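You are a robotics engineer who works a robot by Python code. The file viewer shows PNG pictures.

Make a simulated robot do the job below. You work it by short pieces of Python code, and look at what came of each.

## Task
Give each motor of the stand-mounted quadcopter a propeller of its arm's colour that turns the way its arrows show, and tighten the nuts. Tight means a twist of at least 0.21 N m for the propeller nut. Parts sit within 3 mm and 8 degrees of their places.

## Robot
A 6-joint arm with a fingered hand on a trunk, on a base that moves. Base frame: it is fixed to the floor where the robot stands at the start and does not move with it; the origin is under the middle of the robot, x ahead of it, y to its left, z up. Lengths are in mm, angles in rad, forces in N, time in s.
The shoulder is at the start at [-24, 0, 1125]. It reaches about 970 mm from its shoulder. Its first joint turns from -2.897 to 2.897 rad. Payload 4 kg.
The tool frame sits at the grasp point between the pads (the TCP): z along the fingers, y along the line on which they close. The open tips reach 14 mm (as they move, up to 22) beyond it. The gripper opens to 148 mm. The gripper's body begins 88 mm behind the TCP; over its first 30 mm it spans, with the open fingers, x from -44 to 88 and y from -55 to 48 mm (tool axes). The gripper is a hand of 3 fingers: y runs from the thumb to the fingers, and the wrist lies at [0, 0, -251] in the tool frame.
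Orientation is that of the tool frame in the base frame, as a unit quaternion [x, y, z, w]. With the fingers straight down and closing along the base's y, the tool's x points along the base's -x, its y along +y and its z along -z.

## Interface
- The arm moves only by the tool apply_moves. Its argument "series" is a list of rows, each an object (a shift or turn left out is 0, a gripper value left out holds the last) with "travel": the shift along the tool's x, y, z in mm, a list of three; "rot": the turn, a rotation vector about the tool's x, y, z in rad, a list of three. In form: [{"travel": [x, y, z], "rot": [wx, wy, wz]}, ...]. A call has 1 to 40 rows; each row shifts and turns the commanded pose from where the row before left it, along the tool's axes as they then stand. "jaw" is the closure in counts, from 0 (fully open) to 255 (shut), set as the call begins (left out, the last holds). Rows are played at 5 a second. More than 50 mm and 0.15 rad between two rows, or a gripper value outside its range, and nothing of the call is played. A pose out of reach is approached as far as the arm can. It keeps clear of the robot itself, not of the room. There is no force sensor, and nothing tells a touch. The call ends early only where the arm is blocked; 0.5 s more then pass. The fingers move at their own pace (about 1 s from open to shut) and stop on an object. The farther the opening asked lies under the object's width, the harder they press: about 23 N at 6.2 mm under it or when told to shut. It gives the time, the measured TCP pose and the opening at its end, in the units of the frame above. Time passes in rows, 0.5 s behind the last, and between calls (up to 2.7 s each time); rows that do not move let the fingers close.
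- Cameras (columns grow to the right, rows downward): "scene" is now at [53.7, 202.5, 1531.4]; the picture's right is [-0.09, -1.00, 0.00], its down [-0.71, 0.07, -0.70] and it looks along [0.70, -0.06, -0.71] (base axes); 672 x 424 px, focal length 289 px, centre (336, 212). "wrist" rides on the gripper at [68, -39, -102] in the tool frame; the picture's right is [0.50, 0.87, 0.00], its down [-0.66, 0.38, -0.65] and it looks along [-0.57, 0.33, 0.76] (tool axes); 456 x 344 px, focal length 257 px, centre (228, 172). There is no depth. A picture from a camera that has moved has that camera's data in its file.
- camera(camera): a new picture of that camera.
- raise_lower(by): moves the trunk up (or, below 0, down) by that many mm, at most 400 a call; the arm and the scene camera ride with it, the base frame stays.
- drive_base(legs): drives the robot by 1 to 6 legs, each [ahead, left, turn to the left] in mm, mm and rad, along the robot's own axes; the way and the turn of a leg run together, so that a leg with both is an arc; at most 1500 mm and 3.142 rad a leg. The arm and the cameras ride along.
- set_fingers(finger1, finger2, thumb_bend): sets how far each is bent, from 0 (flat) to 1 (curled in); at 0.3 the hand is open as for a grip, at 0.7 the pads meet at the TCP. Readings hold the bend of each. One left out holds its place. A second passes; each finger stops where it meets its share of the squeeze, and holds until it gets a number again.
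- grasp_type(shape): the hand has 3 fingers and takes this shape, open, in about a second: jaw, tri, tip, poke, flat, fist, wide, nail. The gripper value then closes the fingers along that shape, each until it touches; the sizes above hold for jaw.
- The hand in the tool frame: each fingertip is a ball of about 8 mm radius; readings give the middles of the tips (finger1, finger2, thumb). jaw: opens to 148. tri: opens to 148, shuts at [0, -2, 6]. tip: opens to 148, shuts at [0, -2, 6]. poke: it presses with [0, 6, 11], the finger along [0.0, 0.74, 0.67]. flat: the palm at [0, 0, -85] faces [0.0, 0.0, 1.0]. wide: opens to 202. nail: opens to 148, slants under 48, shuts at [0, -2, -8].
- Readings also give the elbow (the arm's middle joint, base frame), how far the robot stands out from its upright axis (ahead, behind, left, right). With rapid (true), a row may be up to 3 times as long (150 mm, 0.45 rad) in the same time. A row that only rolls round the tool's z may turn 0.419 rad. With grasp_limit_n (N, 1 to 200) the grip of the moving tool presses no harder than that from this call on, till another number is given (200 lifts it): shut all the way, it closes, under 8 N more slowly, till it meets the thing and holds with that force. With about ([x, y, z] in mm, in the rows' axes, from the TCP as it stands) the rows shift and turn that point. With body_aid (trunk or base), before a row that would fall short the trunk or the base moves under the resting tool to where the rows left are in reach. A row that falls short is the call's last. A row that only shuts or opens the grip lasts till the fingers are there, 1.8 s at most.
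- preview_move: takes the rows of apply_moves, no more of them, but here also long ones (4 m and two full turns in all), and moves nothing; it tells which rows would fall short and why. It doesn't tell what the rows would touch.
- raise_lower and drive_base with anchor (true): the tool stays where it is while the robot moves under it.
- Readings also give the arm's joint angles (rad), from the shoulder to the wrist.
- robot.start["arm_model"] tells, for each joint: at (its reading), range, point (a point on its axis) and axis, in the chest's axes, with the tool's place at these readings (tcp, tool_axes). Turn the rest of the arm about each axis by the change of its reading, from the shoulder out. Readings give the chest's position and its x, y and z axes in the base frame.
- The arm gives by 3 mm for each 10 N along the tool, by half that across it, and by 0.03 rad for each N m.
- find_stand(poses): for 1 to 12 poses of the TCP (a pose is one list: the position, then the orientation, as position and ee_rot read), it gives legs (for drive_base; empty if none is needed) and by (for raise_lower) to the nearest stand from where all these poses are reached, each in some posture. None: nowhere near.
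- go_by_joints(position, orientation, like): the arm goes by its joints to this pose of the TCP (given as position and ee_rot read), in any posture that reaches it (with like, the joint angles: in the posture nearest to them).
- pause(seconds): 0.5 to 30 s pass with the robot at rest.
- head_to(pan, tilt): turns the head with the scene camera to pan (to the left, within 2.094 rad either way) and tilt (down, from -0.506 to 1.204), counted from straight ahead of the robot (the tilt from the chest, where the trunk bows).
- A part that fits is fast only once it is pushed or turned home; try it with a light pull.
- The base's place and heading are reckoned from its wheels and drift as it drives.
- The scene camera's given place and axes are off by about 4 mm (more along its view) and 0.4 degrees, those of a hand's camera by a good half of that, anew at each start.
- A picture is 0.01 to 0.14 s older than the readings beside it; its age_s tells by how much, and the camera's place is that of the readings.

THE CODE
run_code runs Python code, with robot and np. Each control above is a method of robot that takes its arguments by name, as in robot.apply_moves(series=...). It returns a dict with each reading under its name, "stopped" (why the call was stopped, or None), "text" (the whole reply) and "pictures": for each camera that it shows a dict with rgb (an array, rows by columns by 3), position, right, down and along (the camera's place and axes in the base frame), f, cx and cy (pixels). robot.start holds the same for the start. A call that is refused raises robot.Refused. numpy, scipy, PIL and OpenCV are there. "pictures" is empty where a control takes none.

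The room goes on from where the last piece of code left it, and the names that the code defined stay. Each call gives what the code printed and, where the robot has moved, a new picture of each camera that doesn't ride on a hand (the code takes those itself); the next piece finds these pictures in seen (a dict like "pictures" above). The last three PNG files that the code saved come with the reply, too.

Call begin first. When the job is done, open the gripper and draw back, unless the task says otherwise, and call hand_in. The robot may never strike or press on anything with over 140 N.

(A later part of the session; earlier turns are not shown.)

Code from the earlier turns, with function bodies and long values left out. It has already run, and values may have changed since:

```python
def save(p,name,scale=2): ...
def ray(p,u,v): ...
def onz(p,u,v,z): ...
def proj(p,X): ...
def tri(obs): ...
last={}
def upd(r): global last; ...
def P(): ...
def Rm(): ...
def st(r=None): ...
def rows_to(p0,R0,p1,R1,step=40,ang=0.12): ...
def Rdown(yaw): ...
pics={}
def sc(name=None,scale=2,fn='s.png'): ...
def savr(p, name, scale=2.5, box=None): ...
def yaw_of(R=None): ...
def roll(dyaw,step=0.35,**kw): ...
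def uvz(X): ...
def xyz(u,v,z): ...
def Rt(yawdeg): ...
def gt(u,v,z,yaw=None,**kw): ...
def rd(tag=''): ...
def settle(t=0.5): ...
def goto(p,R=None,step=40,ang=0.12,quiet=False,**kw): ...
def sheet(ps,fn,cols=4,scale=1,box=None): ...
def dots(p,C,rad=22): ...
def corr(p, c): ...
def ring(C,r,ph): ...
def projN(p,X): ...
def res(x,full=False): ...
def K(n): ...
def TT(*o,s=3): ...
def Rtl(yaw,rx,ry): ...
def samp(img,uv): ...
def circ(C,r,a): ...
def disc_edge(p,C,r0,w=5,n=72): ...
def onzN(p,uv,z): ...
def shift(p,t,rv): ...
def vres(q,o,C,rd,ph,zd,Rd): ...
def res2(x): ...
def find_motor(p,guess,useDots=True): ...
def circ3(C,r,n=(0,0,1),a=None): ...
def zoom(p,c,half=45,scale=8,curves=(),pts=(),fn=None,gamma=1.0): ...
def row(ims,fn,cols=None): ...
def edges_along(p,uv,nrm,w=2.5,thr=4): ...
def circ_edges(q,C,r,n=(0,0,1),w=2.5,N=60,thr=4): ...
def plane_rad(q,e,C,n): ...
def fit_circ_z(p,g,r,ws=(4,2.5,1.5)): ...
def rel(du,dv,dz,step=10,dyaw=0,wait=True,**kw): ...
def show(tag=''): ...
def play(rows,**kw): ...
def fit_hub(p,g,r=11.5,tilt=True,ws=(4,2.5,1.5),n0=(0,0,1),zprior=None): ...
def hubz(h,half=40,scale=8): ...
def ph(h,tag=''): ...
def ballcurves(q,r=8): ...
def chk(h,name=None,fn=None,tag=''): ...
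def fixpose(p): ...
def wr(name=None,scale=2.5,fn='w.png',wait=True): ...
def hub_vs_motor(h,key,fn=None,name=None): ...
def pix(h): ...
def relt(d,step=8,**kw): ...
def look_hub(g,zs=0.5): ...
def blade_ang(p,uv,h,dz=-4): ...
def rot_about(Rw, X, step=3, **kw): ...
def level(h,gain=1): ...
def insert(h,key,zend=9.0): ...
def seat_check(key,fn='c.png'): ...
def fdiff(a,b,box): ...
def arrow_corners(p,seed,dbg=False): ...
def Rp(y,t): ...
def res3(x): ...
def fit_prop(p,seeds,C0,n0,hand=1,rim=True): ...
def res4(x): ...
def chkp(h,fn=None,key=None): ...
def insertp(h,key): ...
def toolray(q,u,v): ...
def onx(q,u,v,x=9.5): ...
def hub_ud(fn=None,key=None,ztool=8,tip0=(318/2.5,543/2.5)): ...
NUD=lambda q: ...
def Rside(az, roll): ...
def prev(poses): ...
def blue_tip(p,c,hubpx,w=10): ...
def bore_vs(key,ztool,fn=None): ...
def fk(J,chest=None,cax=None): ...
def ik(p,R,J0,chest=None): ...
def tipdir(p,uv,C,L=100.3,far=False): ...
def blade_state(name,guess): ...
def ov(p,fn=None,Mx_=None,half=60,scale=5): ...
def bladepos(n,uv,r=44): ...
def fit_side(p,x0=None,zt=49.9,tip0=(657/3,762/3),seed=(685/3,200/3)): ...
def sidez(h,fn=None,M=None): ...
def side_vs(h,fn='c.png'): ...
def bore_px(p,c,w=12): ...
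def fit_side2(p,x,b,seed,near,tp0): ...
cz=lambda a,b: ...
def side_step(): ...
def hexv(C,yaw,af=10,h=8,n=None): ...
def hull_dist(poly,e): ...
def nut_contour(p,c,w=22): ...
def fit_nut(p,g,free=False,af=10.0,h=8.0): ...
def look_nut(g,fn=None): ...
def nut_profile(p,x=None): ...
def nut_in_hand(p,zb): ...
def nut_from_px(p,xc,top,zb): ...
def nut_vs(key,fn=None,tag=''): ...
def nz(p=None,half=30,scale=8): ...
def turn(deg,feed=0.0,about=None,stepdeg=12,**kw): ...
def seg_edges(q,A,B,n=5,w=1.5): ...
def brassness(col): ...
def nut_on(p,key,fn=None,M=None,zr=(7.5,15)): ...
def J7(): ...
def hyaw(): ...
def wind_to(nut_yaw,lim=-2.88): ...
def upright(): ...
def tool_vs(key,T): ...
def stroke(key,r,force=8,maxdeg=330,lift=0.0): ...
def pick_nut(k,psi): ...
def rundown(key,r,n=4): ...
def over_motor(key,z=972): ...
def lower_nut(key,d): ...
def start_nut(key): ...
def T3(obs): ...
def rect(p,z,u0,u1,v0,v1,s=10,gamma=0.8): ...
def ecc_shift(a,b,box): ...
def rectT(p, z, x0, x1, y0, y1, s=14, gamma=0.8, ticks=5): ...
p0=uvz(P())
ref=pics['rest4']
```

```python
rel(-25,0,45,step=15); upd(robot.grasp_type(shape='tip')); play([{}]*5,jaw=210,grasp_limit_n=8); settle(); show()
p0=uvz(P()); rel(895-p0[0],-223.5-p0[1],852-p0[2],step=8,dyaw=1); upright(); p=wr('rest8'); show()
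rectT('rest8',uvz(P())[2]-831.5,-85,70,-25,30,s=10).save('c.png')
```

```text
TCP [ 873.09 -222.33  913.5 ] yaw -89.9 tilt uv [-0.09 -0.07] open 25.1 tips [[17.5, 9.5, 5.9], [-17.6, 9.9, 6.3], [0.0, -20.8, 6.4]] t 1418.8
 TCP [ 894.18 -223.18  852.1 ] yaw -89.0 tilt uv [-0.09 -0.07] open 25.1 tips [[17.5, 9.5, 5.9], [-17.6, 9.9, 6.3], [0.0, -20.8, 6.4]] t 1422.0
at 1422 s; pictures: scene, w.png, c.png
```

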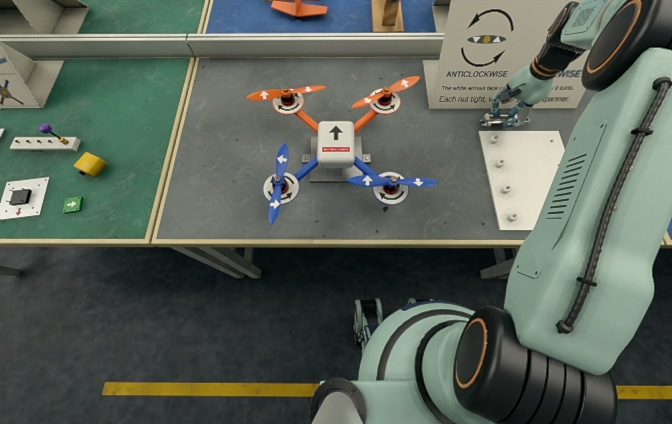

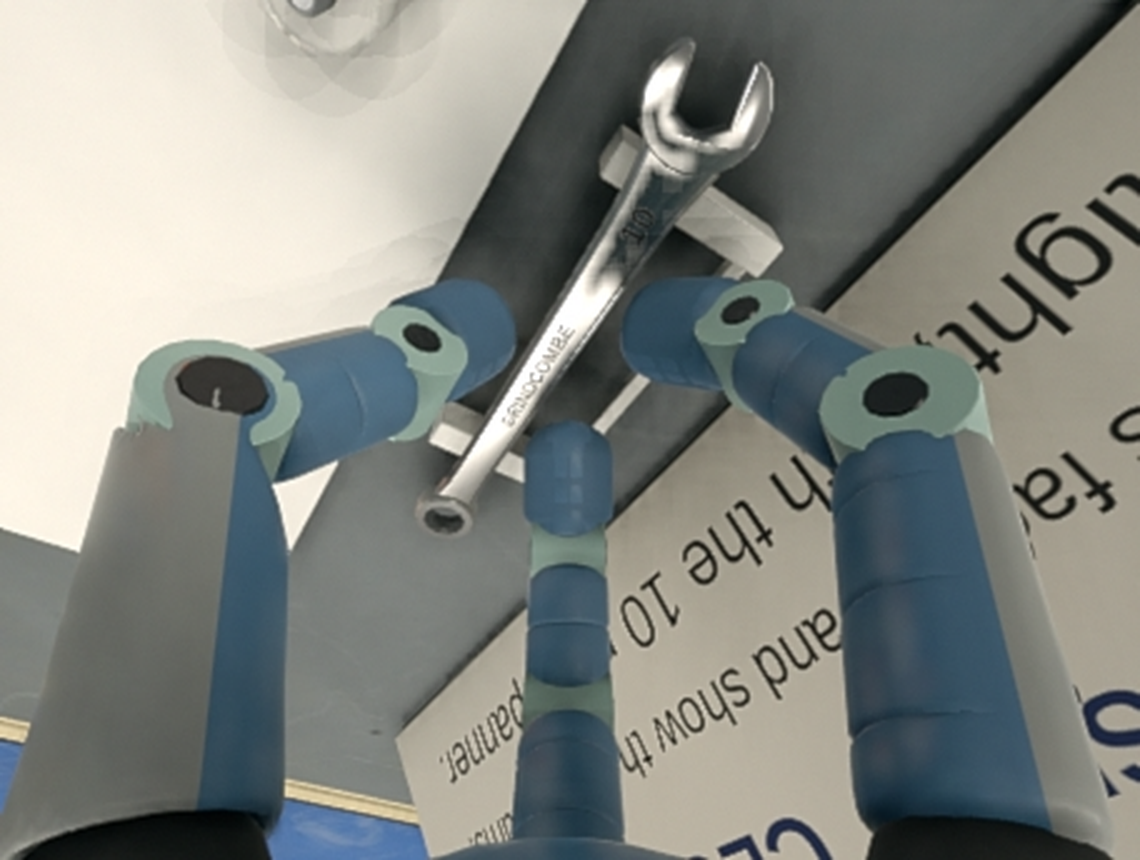

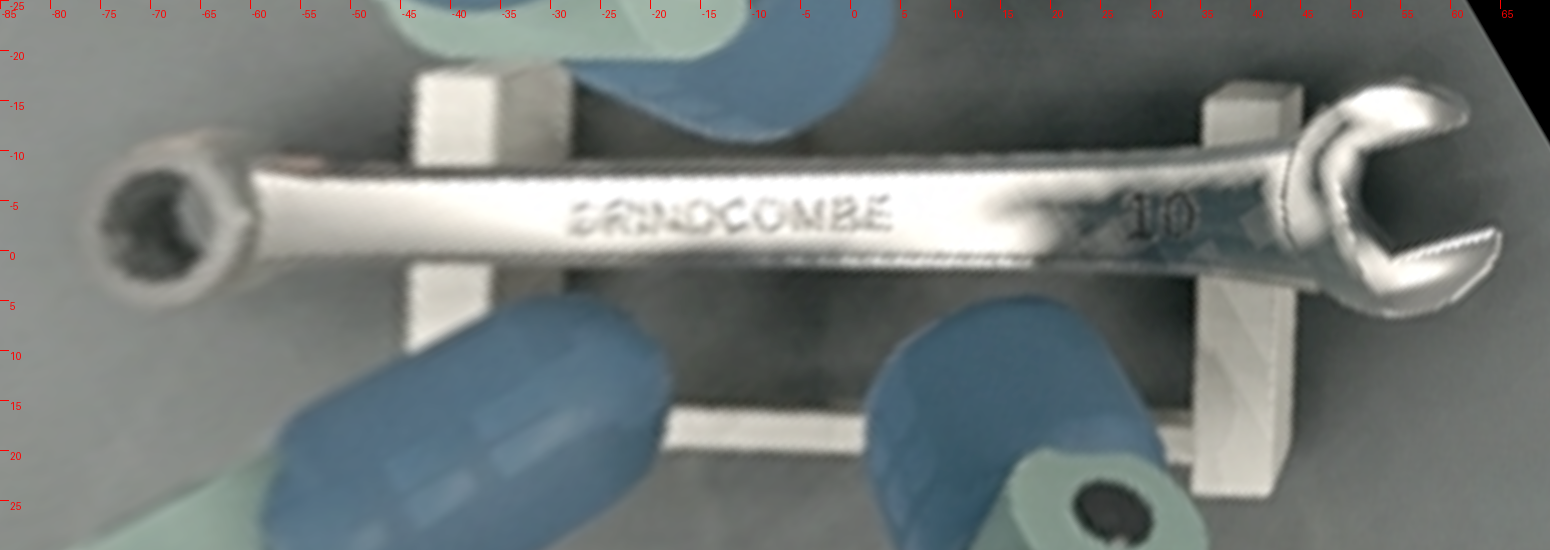

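```python
rel(1.3,0,-13,step=3); show()
for i in range(6):
    t0=np.array(last['fingertips']); rel(0,0,-0.9); p=wr('t',fn=None,wait=False); ch=(np.abs(np.array(last['fingertips'])-t0).max(1)>0.01).sum()
    print(uvz(P()),ch,last['fingertips'])
    if ch>=1: break
wr('rest9'); rectT('rest9',uvz(P())[2]-831.5,-85,70,-25,30,s=10).save('c.png')
```

```text
TCP [ 895.82 -223.61  839.8 ] yaw -89.0 tilt uv [-0.09 -0.07] open 25.1 tips [[17.5, 9.5, 5.9], [-17.6, 9.9, 6.3], [0.0, -20.8, 6.4]] t 1423.8
[ 894.95 -223.38  838.4 ] 0 [[17.5, 9.5, 5.9], [-17.6, 9.9, 6.3], [0.0, -20.8, 6.4]]
[ 895.55 -224.26  837.5 ] 0 [[17.5, 9.5, 5.9], [-17.6, 9.9, 6.3], [0.0, -20.8, 6.4]]
[ 895.45 -224.24  837.6 ] 0 [[17.5, 9.5, 5.9], [-17.6, 9.9, 6.3], [0.0, -20.8, 6.4]]
[ 894.78 -223.65  835.2 ] 0 [[17.5, 9.5, 5.9], [-17.6, 9.9, 6.3], [0.0, -20.8, 6.4]]
[ 894.78 -223.65  834.7 ] 0 [[17.5, 9.5, 5.9], [-17.6, 9.9, 6.3], [0.0, -20.8, 6.4]]
[ 893.81 -224.94  834.9 ] 1 [[17.5, 9.5, 5.9], [-17.6, 11.8, 6.5], [0.0, -20.8, 6.4]]
at 1430 s; pictures: scene, w.png, c.png
```

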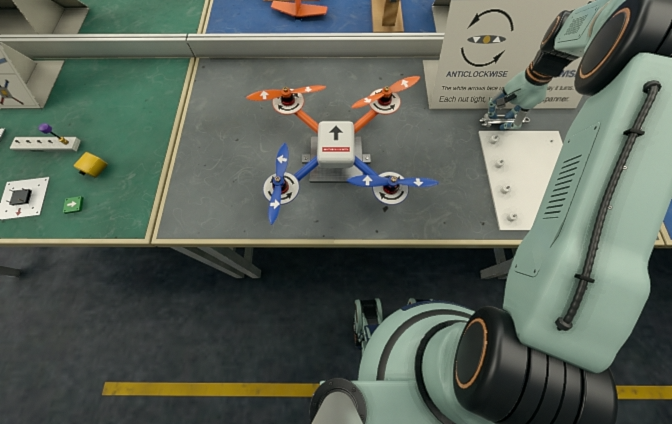

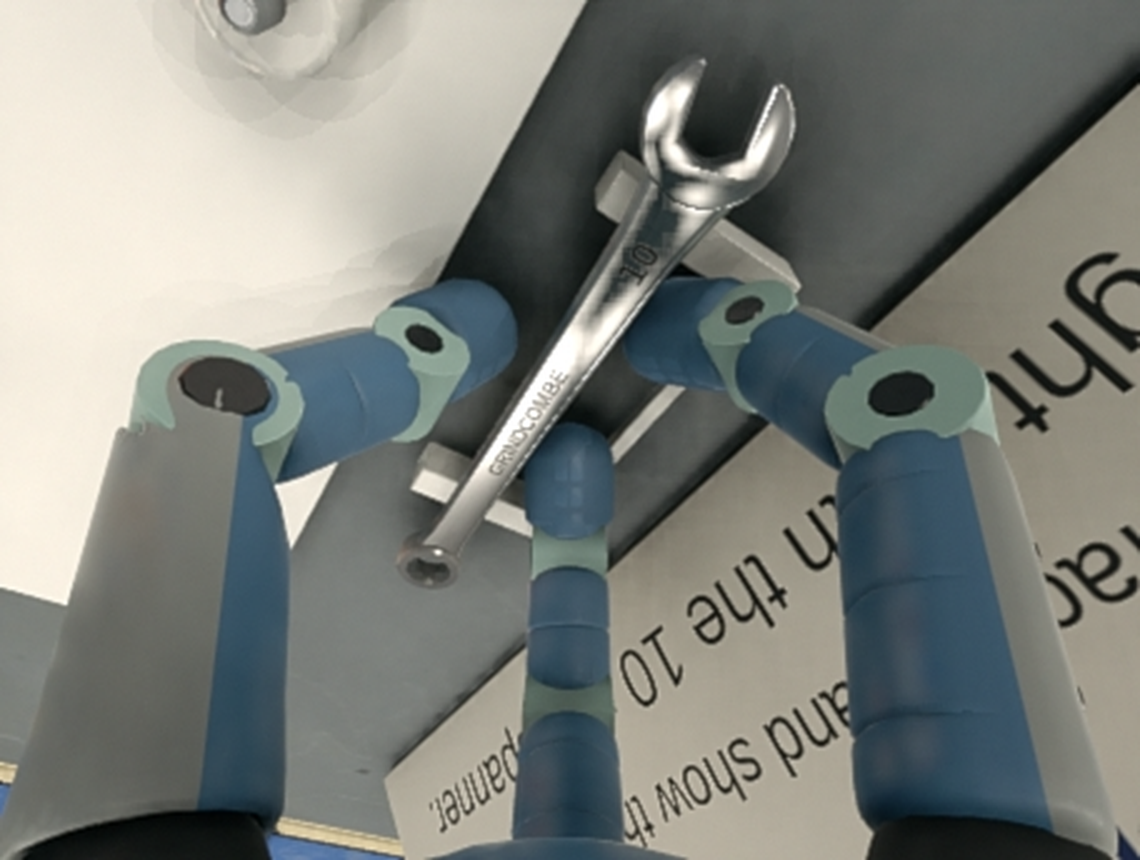

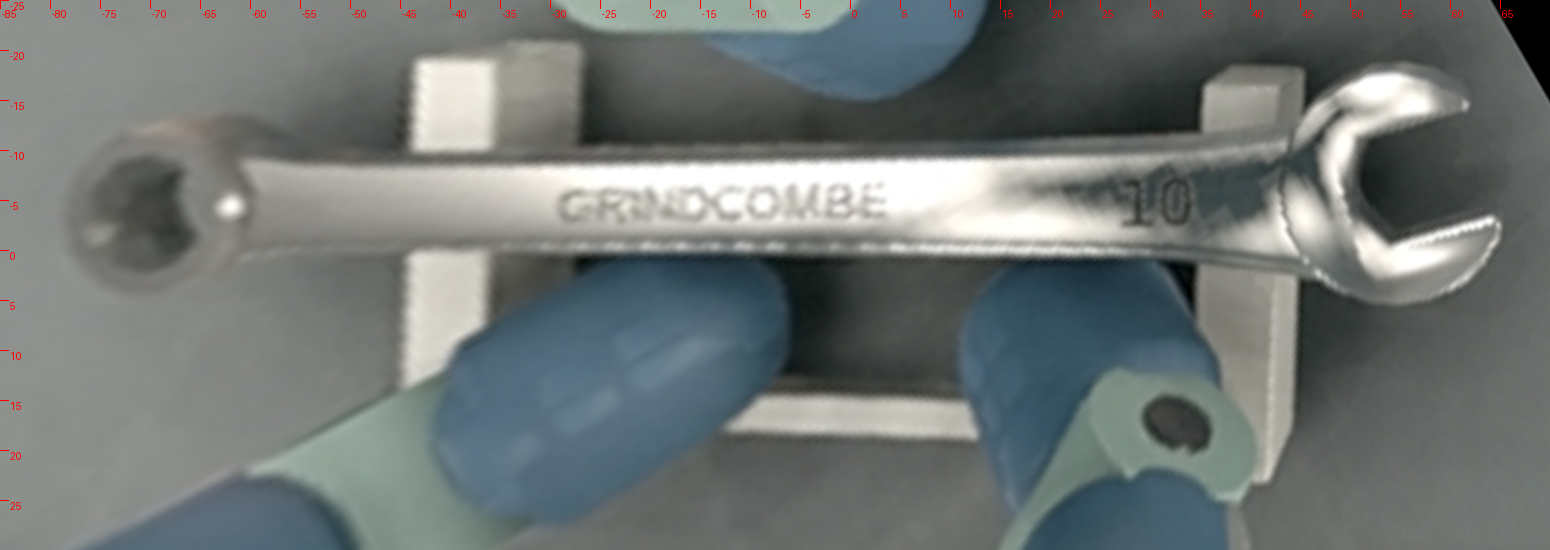

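```python
rel(0,0,1.0); play([{}]*6,jaw=255,grasp_limit_n=5); settle(); wr('g5',fn=None,wait=False); show()
play([{}]*5,jaw=255,grasp_limit_n=12); settle(); wr('g12',fn=None,wait=False); show()
play([{}]*5,jaw=255,grasp_limit_n=23); settle(); wr('g23',fn=None,wait=False); show()
rel(0,0,4,step=2); wr('g23u',fn='w.png'); show()
row([rectT(n,3.3,-85,70,-25,15,s=10) for n in ('g5','g12','g23','g23u')],'c.png',1)
```

```text
TCP [ 893.62 -224.89  834.8 ] yaw -89.0 tilt uv [-0.09 -0.07] open 7.0 tips [[5.4, 2.7, 5.0], [-5.0, 2.3, 4.5], [0.2, -11.3, 4.9]] t 1433.1
 TCP [ 893.47 -225.06  835.1 ] yaw -89.0 tilt uv [-0.09 -0.07] open 1.3 tips [[6.2, 1.0, 6.5], [-6.0, 0.7, 4.9], [-0.5, -9.1, 3.9]] t 1435.1
 TCP [ 893.59 -224.99  834.8 ] yaw -89.0 tilt uv [-0.09 -0.07] open 1.2 tips [[5.5, 1.3, 4.5], [-5.1, 0.2, 5.2], [-0.2, -6.6, 3.1]] t 1436.7
 TCP [ 895.03 -223.09  839.4 ] yaw -89.0 tilt uv [-0.09 -0.07] open 1.2 tips [[5.5, 1.3, 4.5], [-5.1, 0.2, 5.2], [-0.2, -6.6, 3.1]] t 1438.5
at 1439 s; pictures: scene, w.png, c.png
```

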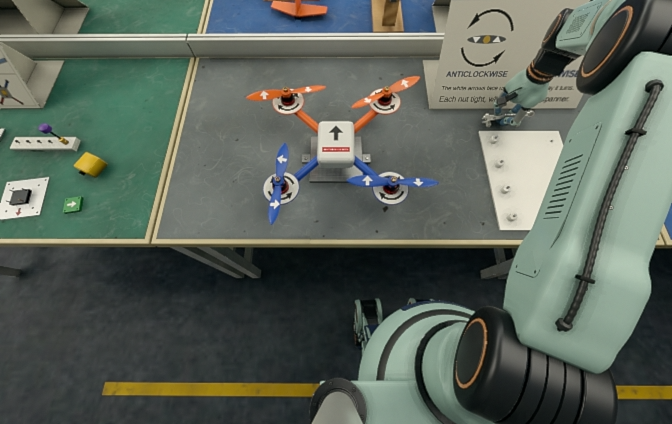

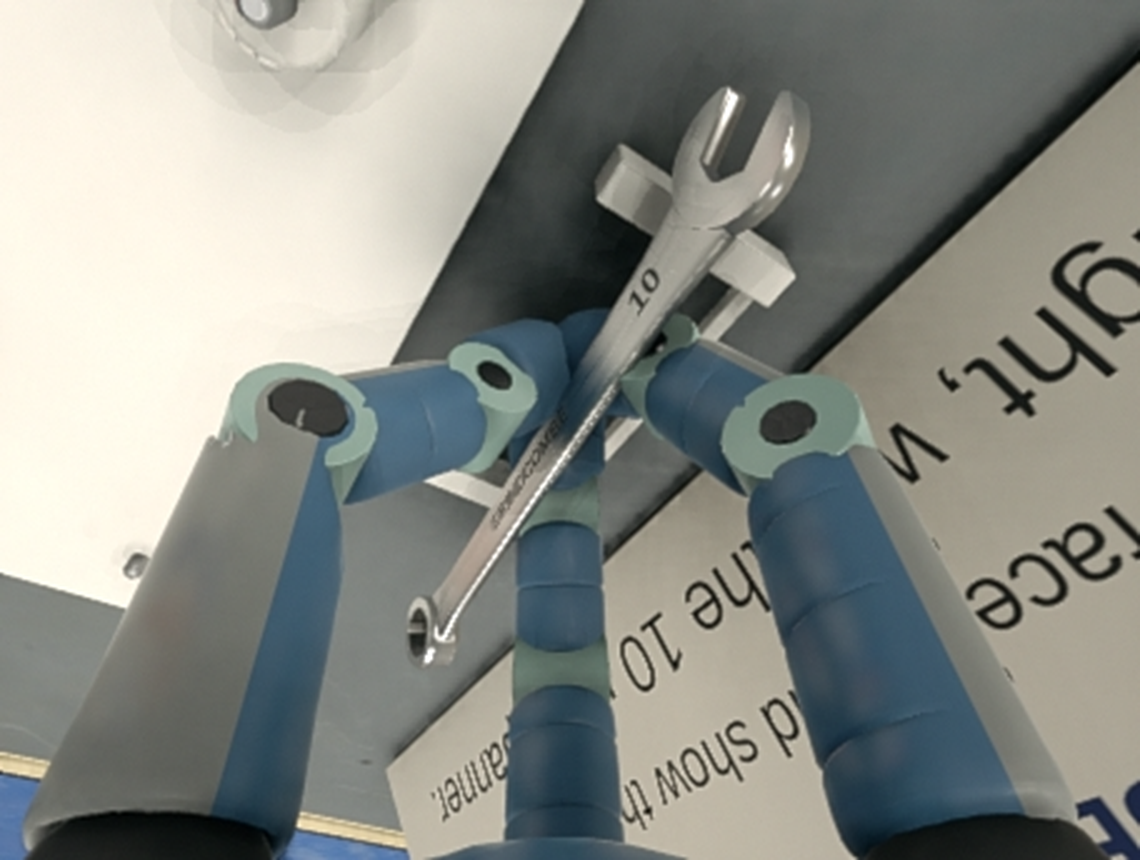

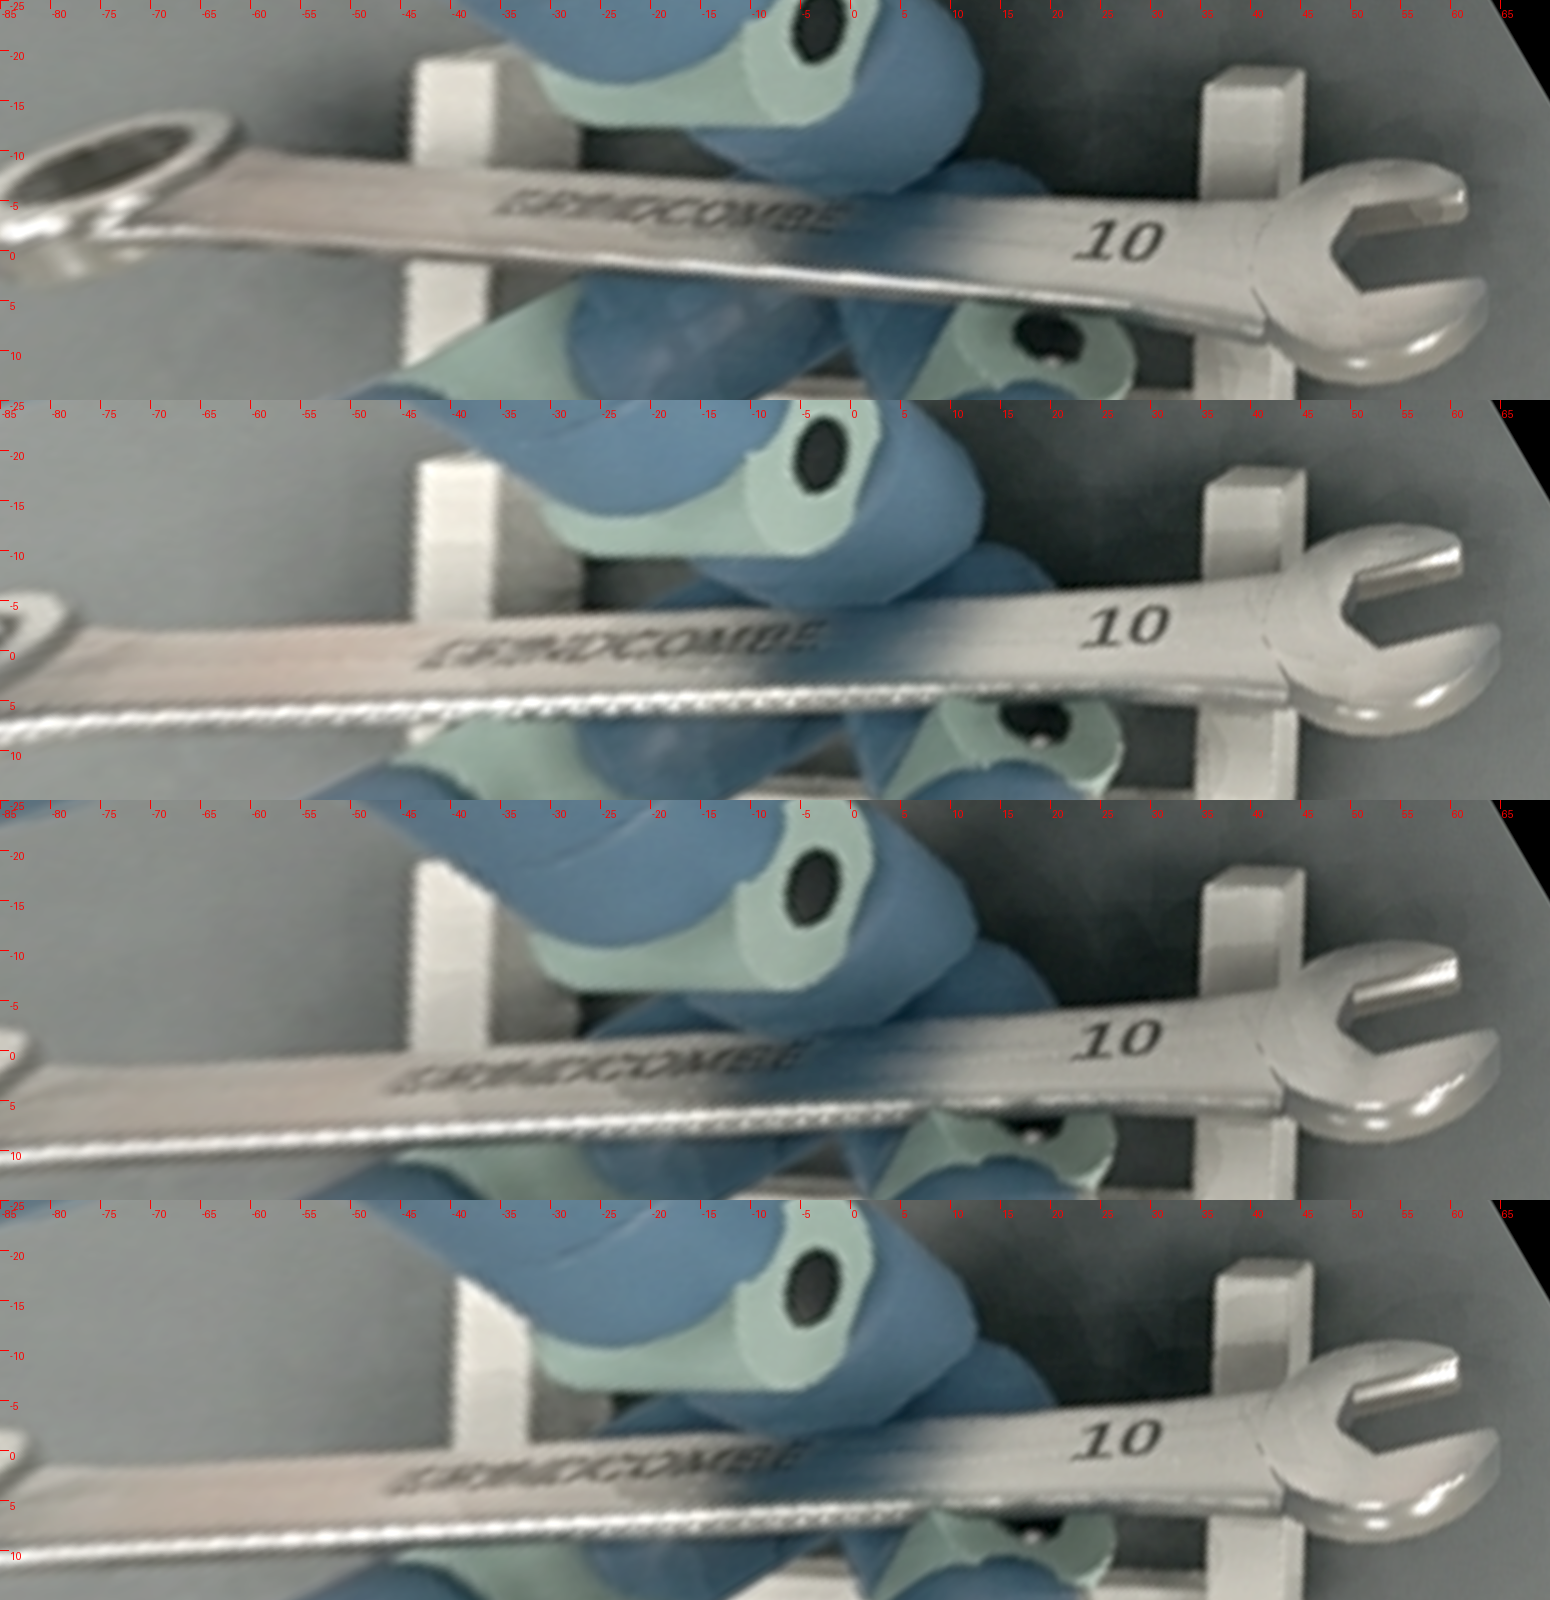

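```python
rel(0,0,-4,step=2); show(); ims=[]
for j in (244,236,228,220,210):
    play([{}]*3,jaw=j,grasp_limit_n=5); p=wr('t',fn=None,wait=False); show(j); ims.append(rectT('t',3.3,-85,70,-25,15,s=8))
row(ims,'c.png',1); wr('rest10')
```

```text
TCP [ 895.08 -224.45  835.2 ] yaw -89.0 tilt uv [-0.09 -0.07] open 1.2 tips [[5.5, 1.3, 4.5], [-5.1, 0.2, 5.2], [-0.2, -6.6, 3.1]] t 1439.7
244 TCP [ 895.08 -224.45  835.2 ] yaw -89.0 tilt uv [-0.09 -0.07] open 5.9 tips [[8.5, 5.8, 5.6], [-8.2, 5.1, 6.1], [-0.7, -10.5, 6.3]] t 1440.9
236 TCP [ 895.08 -224.45  835.3 ] yaw -89.0 tilt uv [-0.09 -0.07] open 10.8 tips [[10.5, 6.5, 6.4], [-11.1, 7.7, 6.3], [0.0, -12.7, 5.6]] t 1442.2
228 TCP [ 895.08 -224.45  835.3 ] yaw -89.0 tilt uv [-0.09 -0.07] open 15.2 tips [[12.7, 8.4, 5.7], [-14.0, 8.2, 5.8], [0.2, -16.2, 6.2]] t 1443.2
220 TCP [ 895.08 -224.45  835.3 ] yaw -89.0 tilt uv [-0.09 -0.07] open 19.6 tips [[14.9, 9.0, 5.7], [-15.8, 7.5, 6.0], [0.4, -18.0, 5.9]] t 1444.2
210 TCP [ 895.08 -224.45  835.3 ] yaw -89.0 tilt uv [-0.09 -0.07] open 25.6 tips [[18.1, 9.9, 5.8], [-17.4, 9.7, 6.1], [-0.3, -20.8, 6.7]] t 1445.2
at 1446 s; pictures: scene, c.png, w.png
```

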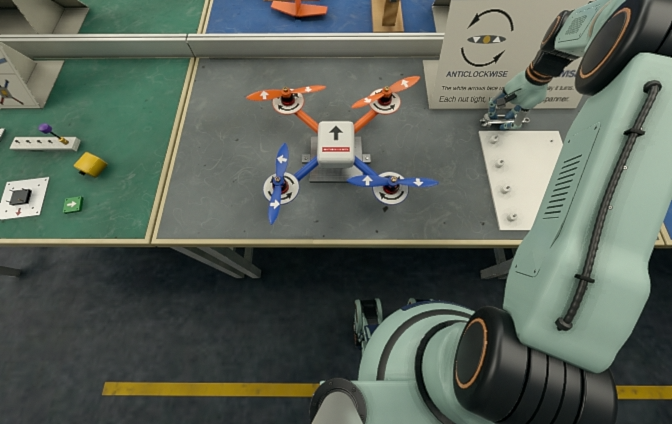

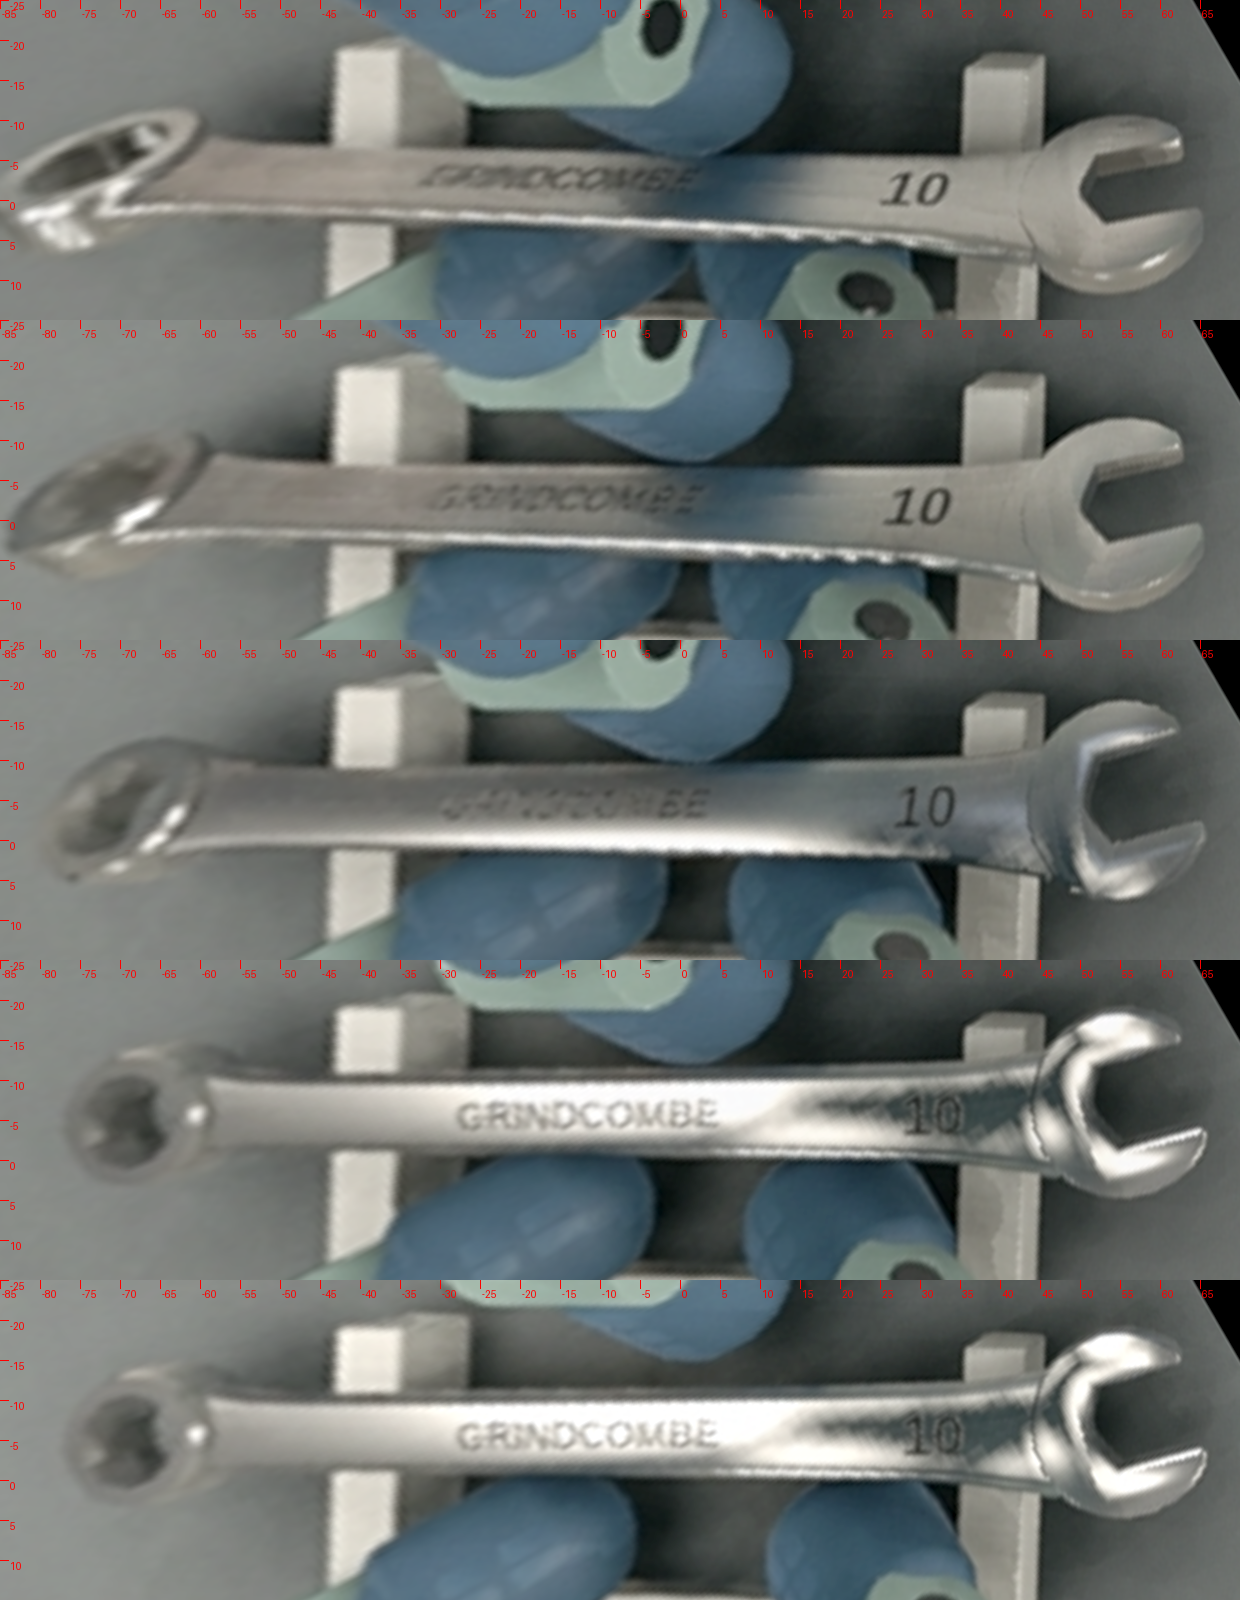

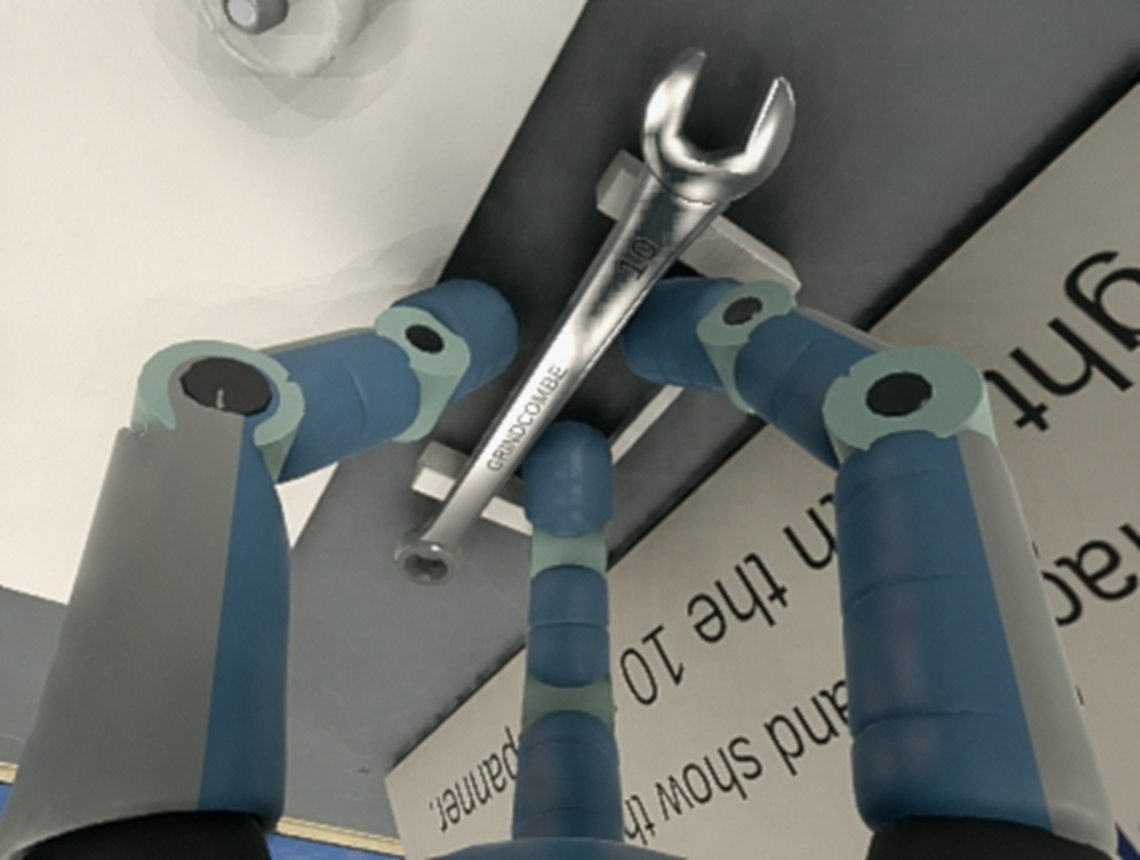

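```python
print(last.get('bend'),last.get('shape')); rel(0,0,35,step=8)
for b in (0.60,0.63,0.66):
    r_=upd(robot.set_fingers(finger1=b,finger2=b,thumb_bend=b)); settle(); print(b,last['fingertips'],last.get('bend'),last['opening'],last.get('shape'))
print(r_['text']); wr('t')
```

```text
[0.63, 0.63, 0.63] tip
0.6 [[23.3, 12.8, 5.9], [-22.1, 12.9, 6.1], [-0.1, -26.1, 6.0]] [0.6, 0.6, 0.6] 30.8 fingers
0.63 [[17.4, 10.6, 5.4], [-18.4, 10.9, 6.6], [0.6, -20.9, 6.1]] [0.63, 0.63, 0.63] 21.6 fingers
0.66 [[14.1, 8.0, 5.4], [-13.7, 8.0, 6.9], [0.0, -16.1, 6.3]] [0.66, 0.66, 0.66] 12.3 fingers
time_s: 1451.6
position: [922.2, 13.2, 870.8]
ee_rot: [0.602, 0.798, -0.001, 0.0]
opening: 12.7
shape: fingers
bend: [0.66, 0.65, 0.66]
fingertips: [[14.1, 8.0, 5.4], [-13.7, 8.0, 6.9], [0.0, -16.1, 6.3]]
joint angles: [0.414, 0.899, 0.0, 1.164, 0.063, 0.962, -0.469]
elbow: [624.9, 70.8, 1288.4]
trunk travel left (down, up): [-275.0, 42.0]
robot x, y, heading: [313.1, 116.4, 0.255]
stands out: [622.0, 278.0, 335.0, 312.0]
chest position: [258.9, 107.3, 1129.0]
chest axes: [[0.9592, 0.2498, -0.1326], [-0.252, 0.9677, 0.0], [0.1283, 0.0334, 0.9912]]
head pan, tilt: [0.0, 1.201]
at 1453 s; pictures: scene, w.png
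```

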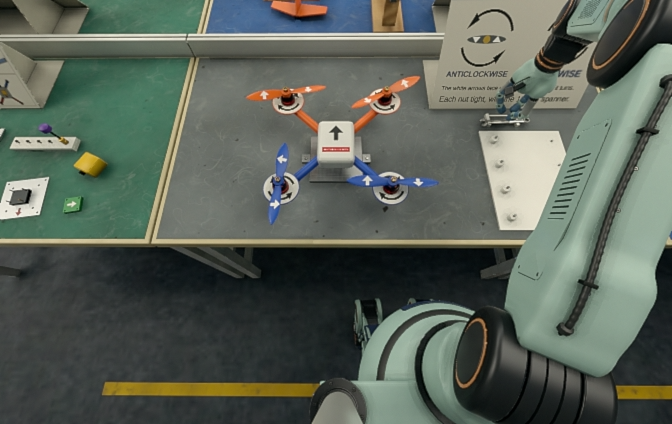

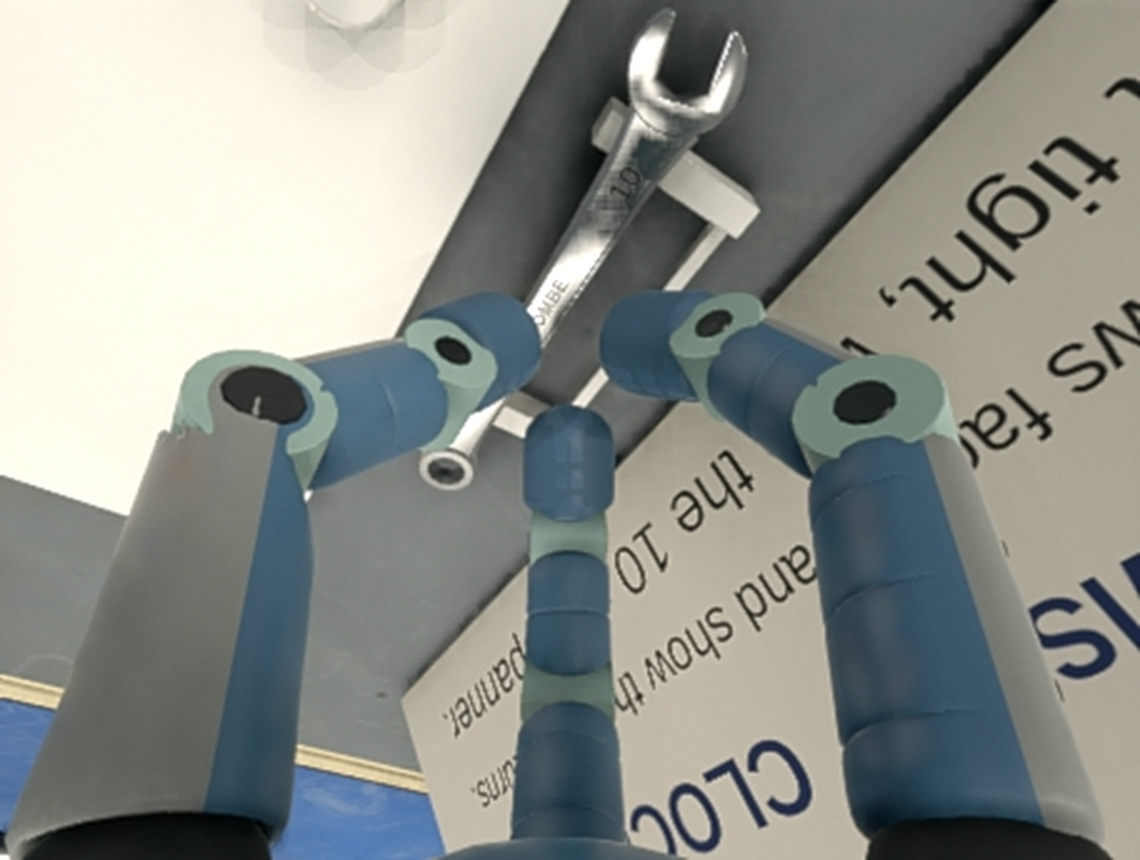

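```python
upd(robot.set_fingers(finger1=0.64,finger2=0.64,thumb_bend=0.60)); settle(); print(last['fingertips'])
rel(-0.3,0,-26,step=6); upright(); p=wr('t',fn=None,wait=False); show(); a=rectT('t',uvz(P())[2]-832,-85,70,-25,15,s=10)
rel(0,0,-7.5,step=2); p=wr('t',fn=None,wait=False); show(); b=rectT('t',uvz(P())[2]-832,-85,70,-25,15,s=10)
row([a,b],'c.png',1)
```

```text
[[16.8, 10.1, 5.6], [-16.9, 8.4, 6.0], [0.4, -25.9, 5.6]]
 TCP [ 894.5 -224.3  844.1] yaw -89.0 tilt uv [-0.09 -0.07] open 24.3 tips [[16.8, 10.1, 5.6], [-16.9, 8.4, 6.0], [0.4, -25.9, 5.6]] t 1456.2
 TCP [ 894.17 -223.59  836.1 ] yaw -89.0 tilt uv [-0.09 -0.07] open 25.0 tips [[16.8, 10.1, 5.6], [-16.9, 8.4, 6.0], [0.8, -26.4, 5.8]] t 1457.9
at 1458 s; pictures: scene, c.png
```

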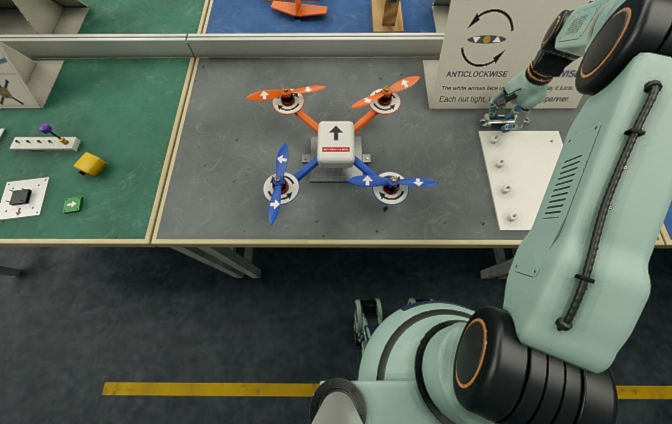

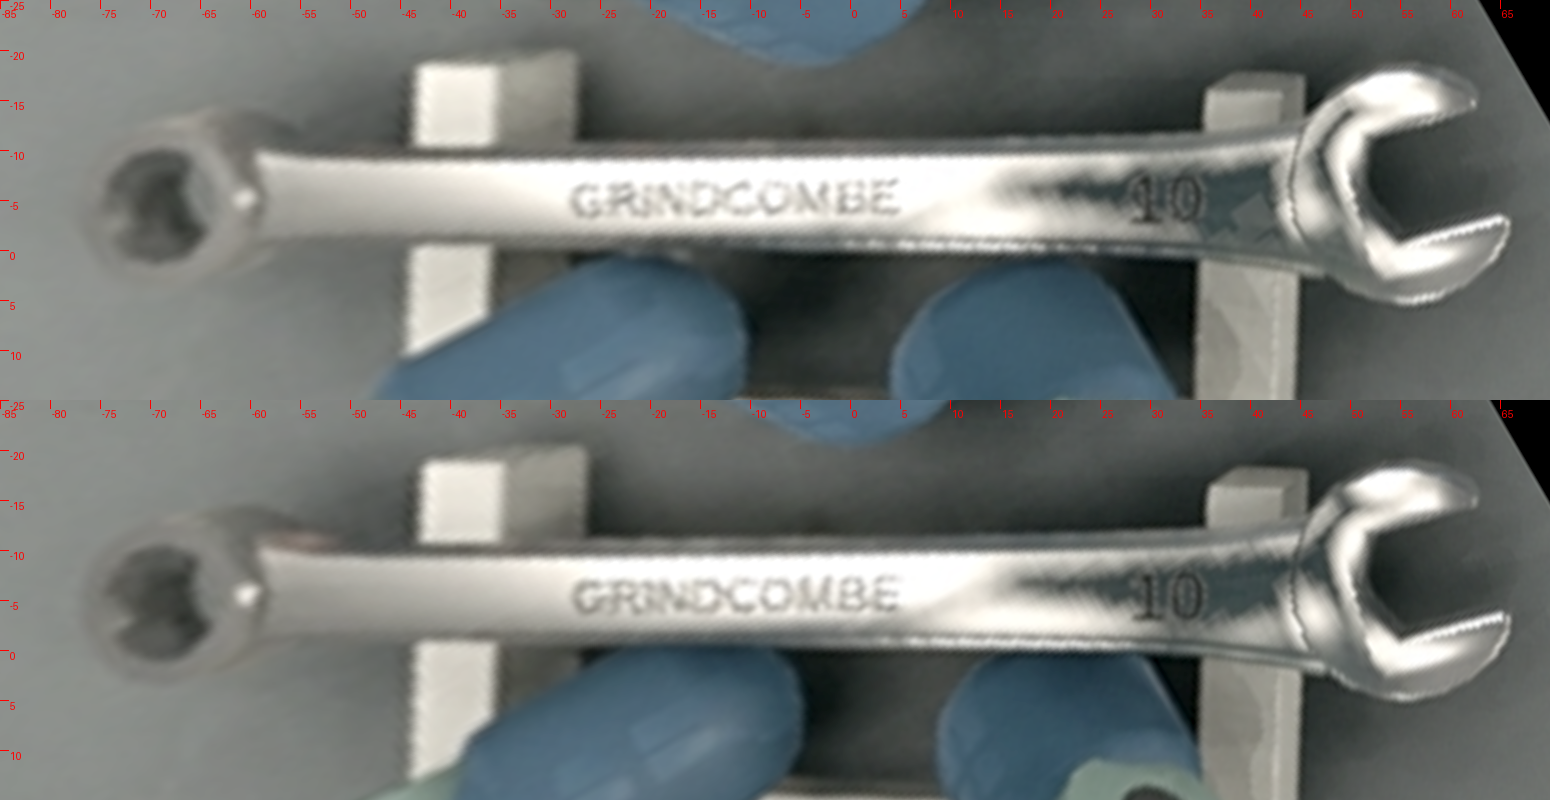

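```python
play([{}],grasp_limit_n=23); ims=[]
for b in (0.65,0.662,0.672):
    upd(robot.set_fingers(thumb_bend=b)); settle(); p=wr('t',fn=None,wait=False); print(b,last['fingertips'],last['bend'],last['opening']); ims.append(rectT('t',4.1,-85,70,-25,15,s=10))
row(ims,'c.png',1)
```

```text
0.65 [[17.1, 9.2, 5.9], [-16.9, 8.4, 6.0], [0.3, -17.1, 6.5]] [0.64, 0.64, 0.65] 16.2
0.662 [[16.5, 8.3, 5.0], [-16.4, 5.3, 5.6], [-0.5, -18.1, 6.5]] [0.65, 0.65, 0.66] 15.5
0.672 [[15.5, 9.2, 6.6], [-17.1, 9.9, 6.6], [-0.2, -11.1, 6.2]] [0.64, 0.64, 0.67] 11.5
at 1464 s; pictures: scene, c.png
```

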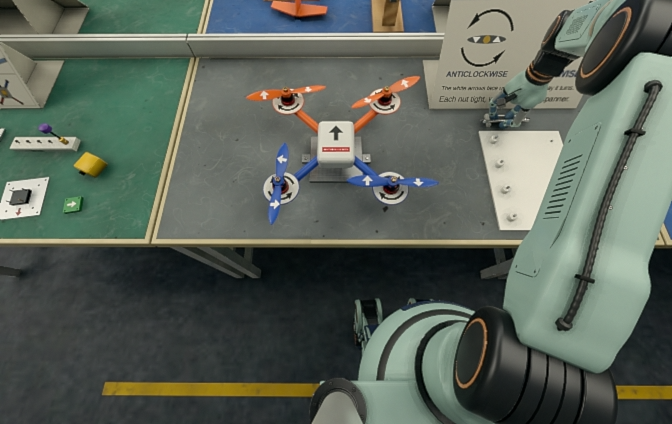

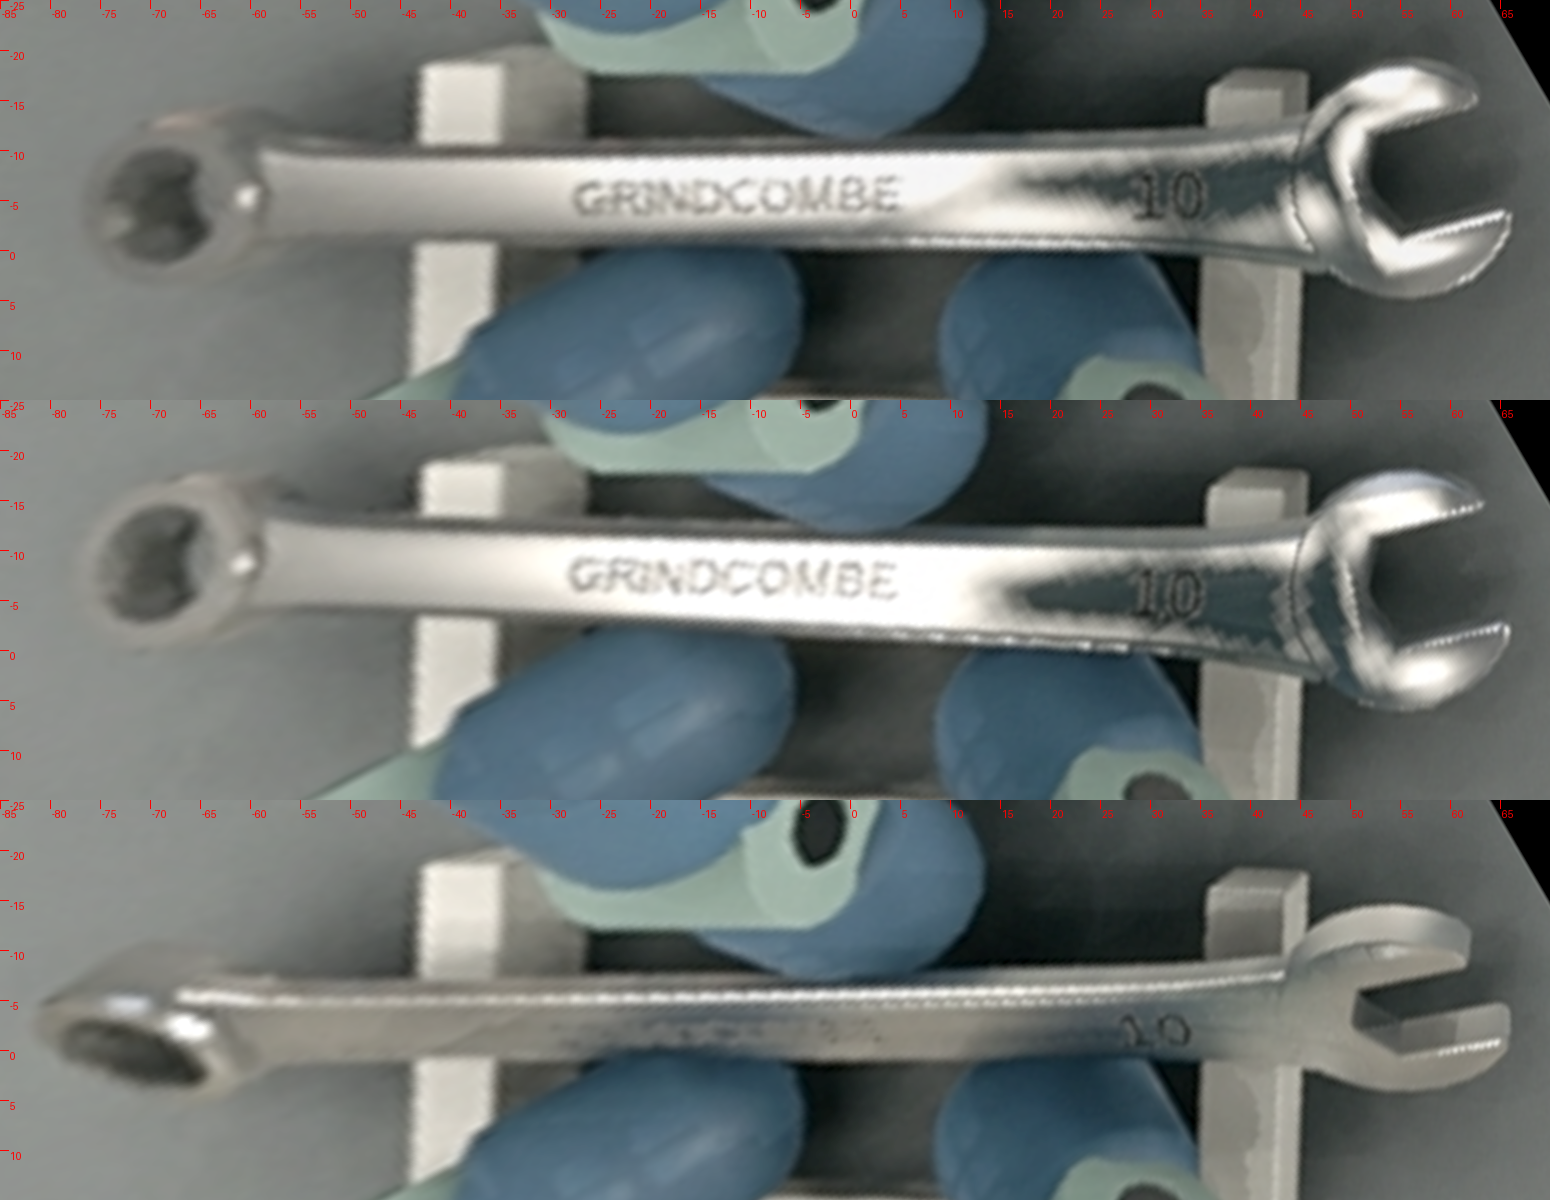

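```python
ims=[]
for b in (0.655,0.64,0.61):
    upd(robot.set_fingers(thumb_bend=b)); settle(); p=wr('t',fn=None,wait=False); print(b,last['fingertips'],last['bend'],last['opening']); ims.append(rectT('t',4.1,-85,70,-25,15,s=10))
row(ims,'c.png',1)
```

```text
0.655 [[16.7, 10.0, 6.2], [-15.2, 10.0, 6.4], [-0.5, -16.0, 5.9]] [0.64, 0.64, 0.66] 15.3
0.64 [[16.7, 10.0, 6.2], [-15.2, 10.0, 6.4], [0.2, -19.1, 5.9]] [0.64, 0.64, 0.64] 17.9
0.61 [[16.7, 10.0, 6.2], [-15.2, 10.0, 6.4], [-0.1, -25.9, 5.8]] [0.64, 0.64, 0.61] 22.9
at 1468 s; pictures: scene, c.png
```

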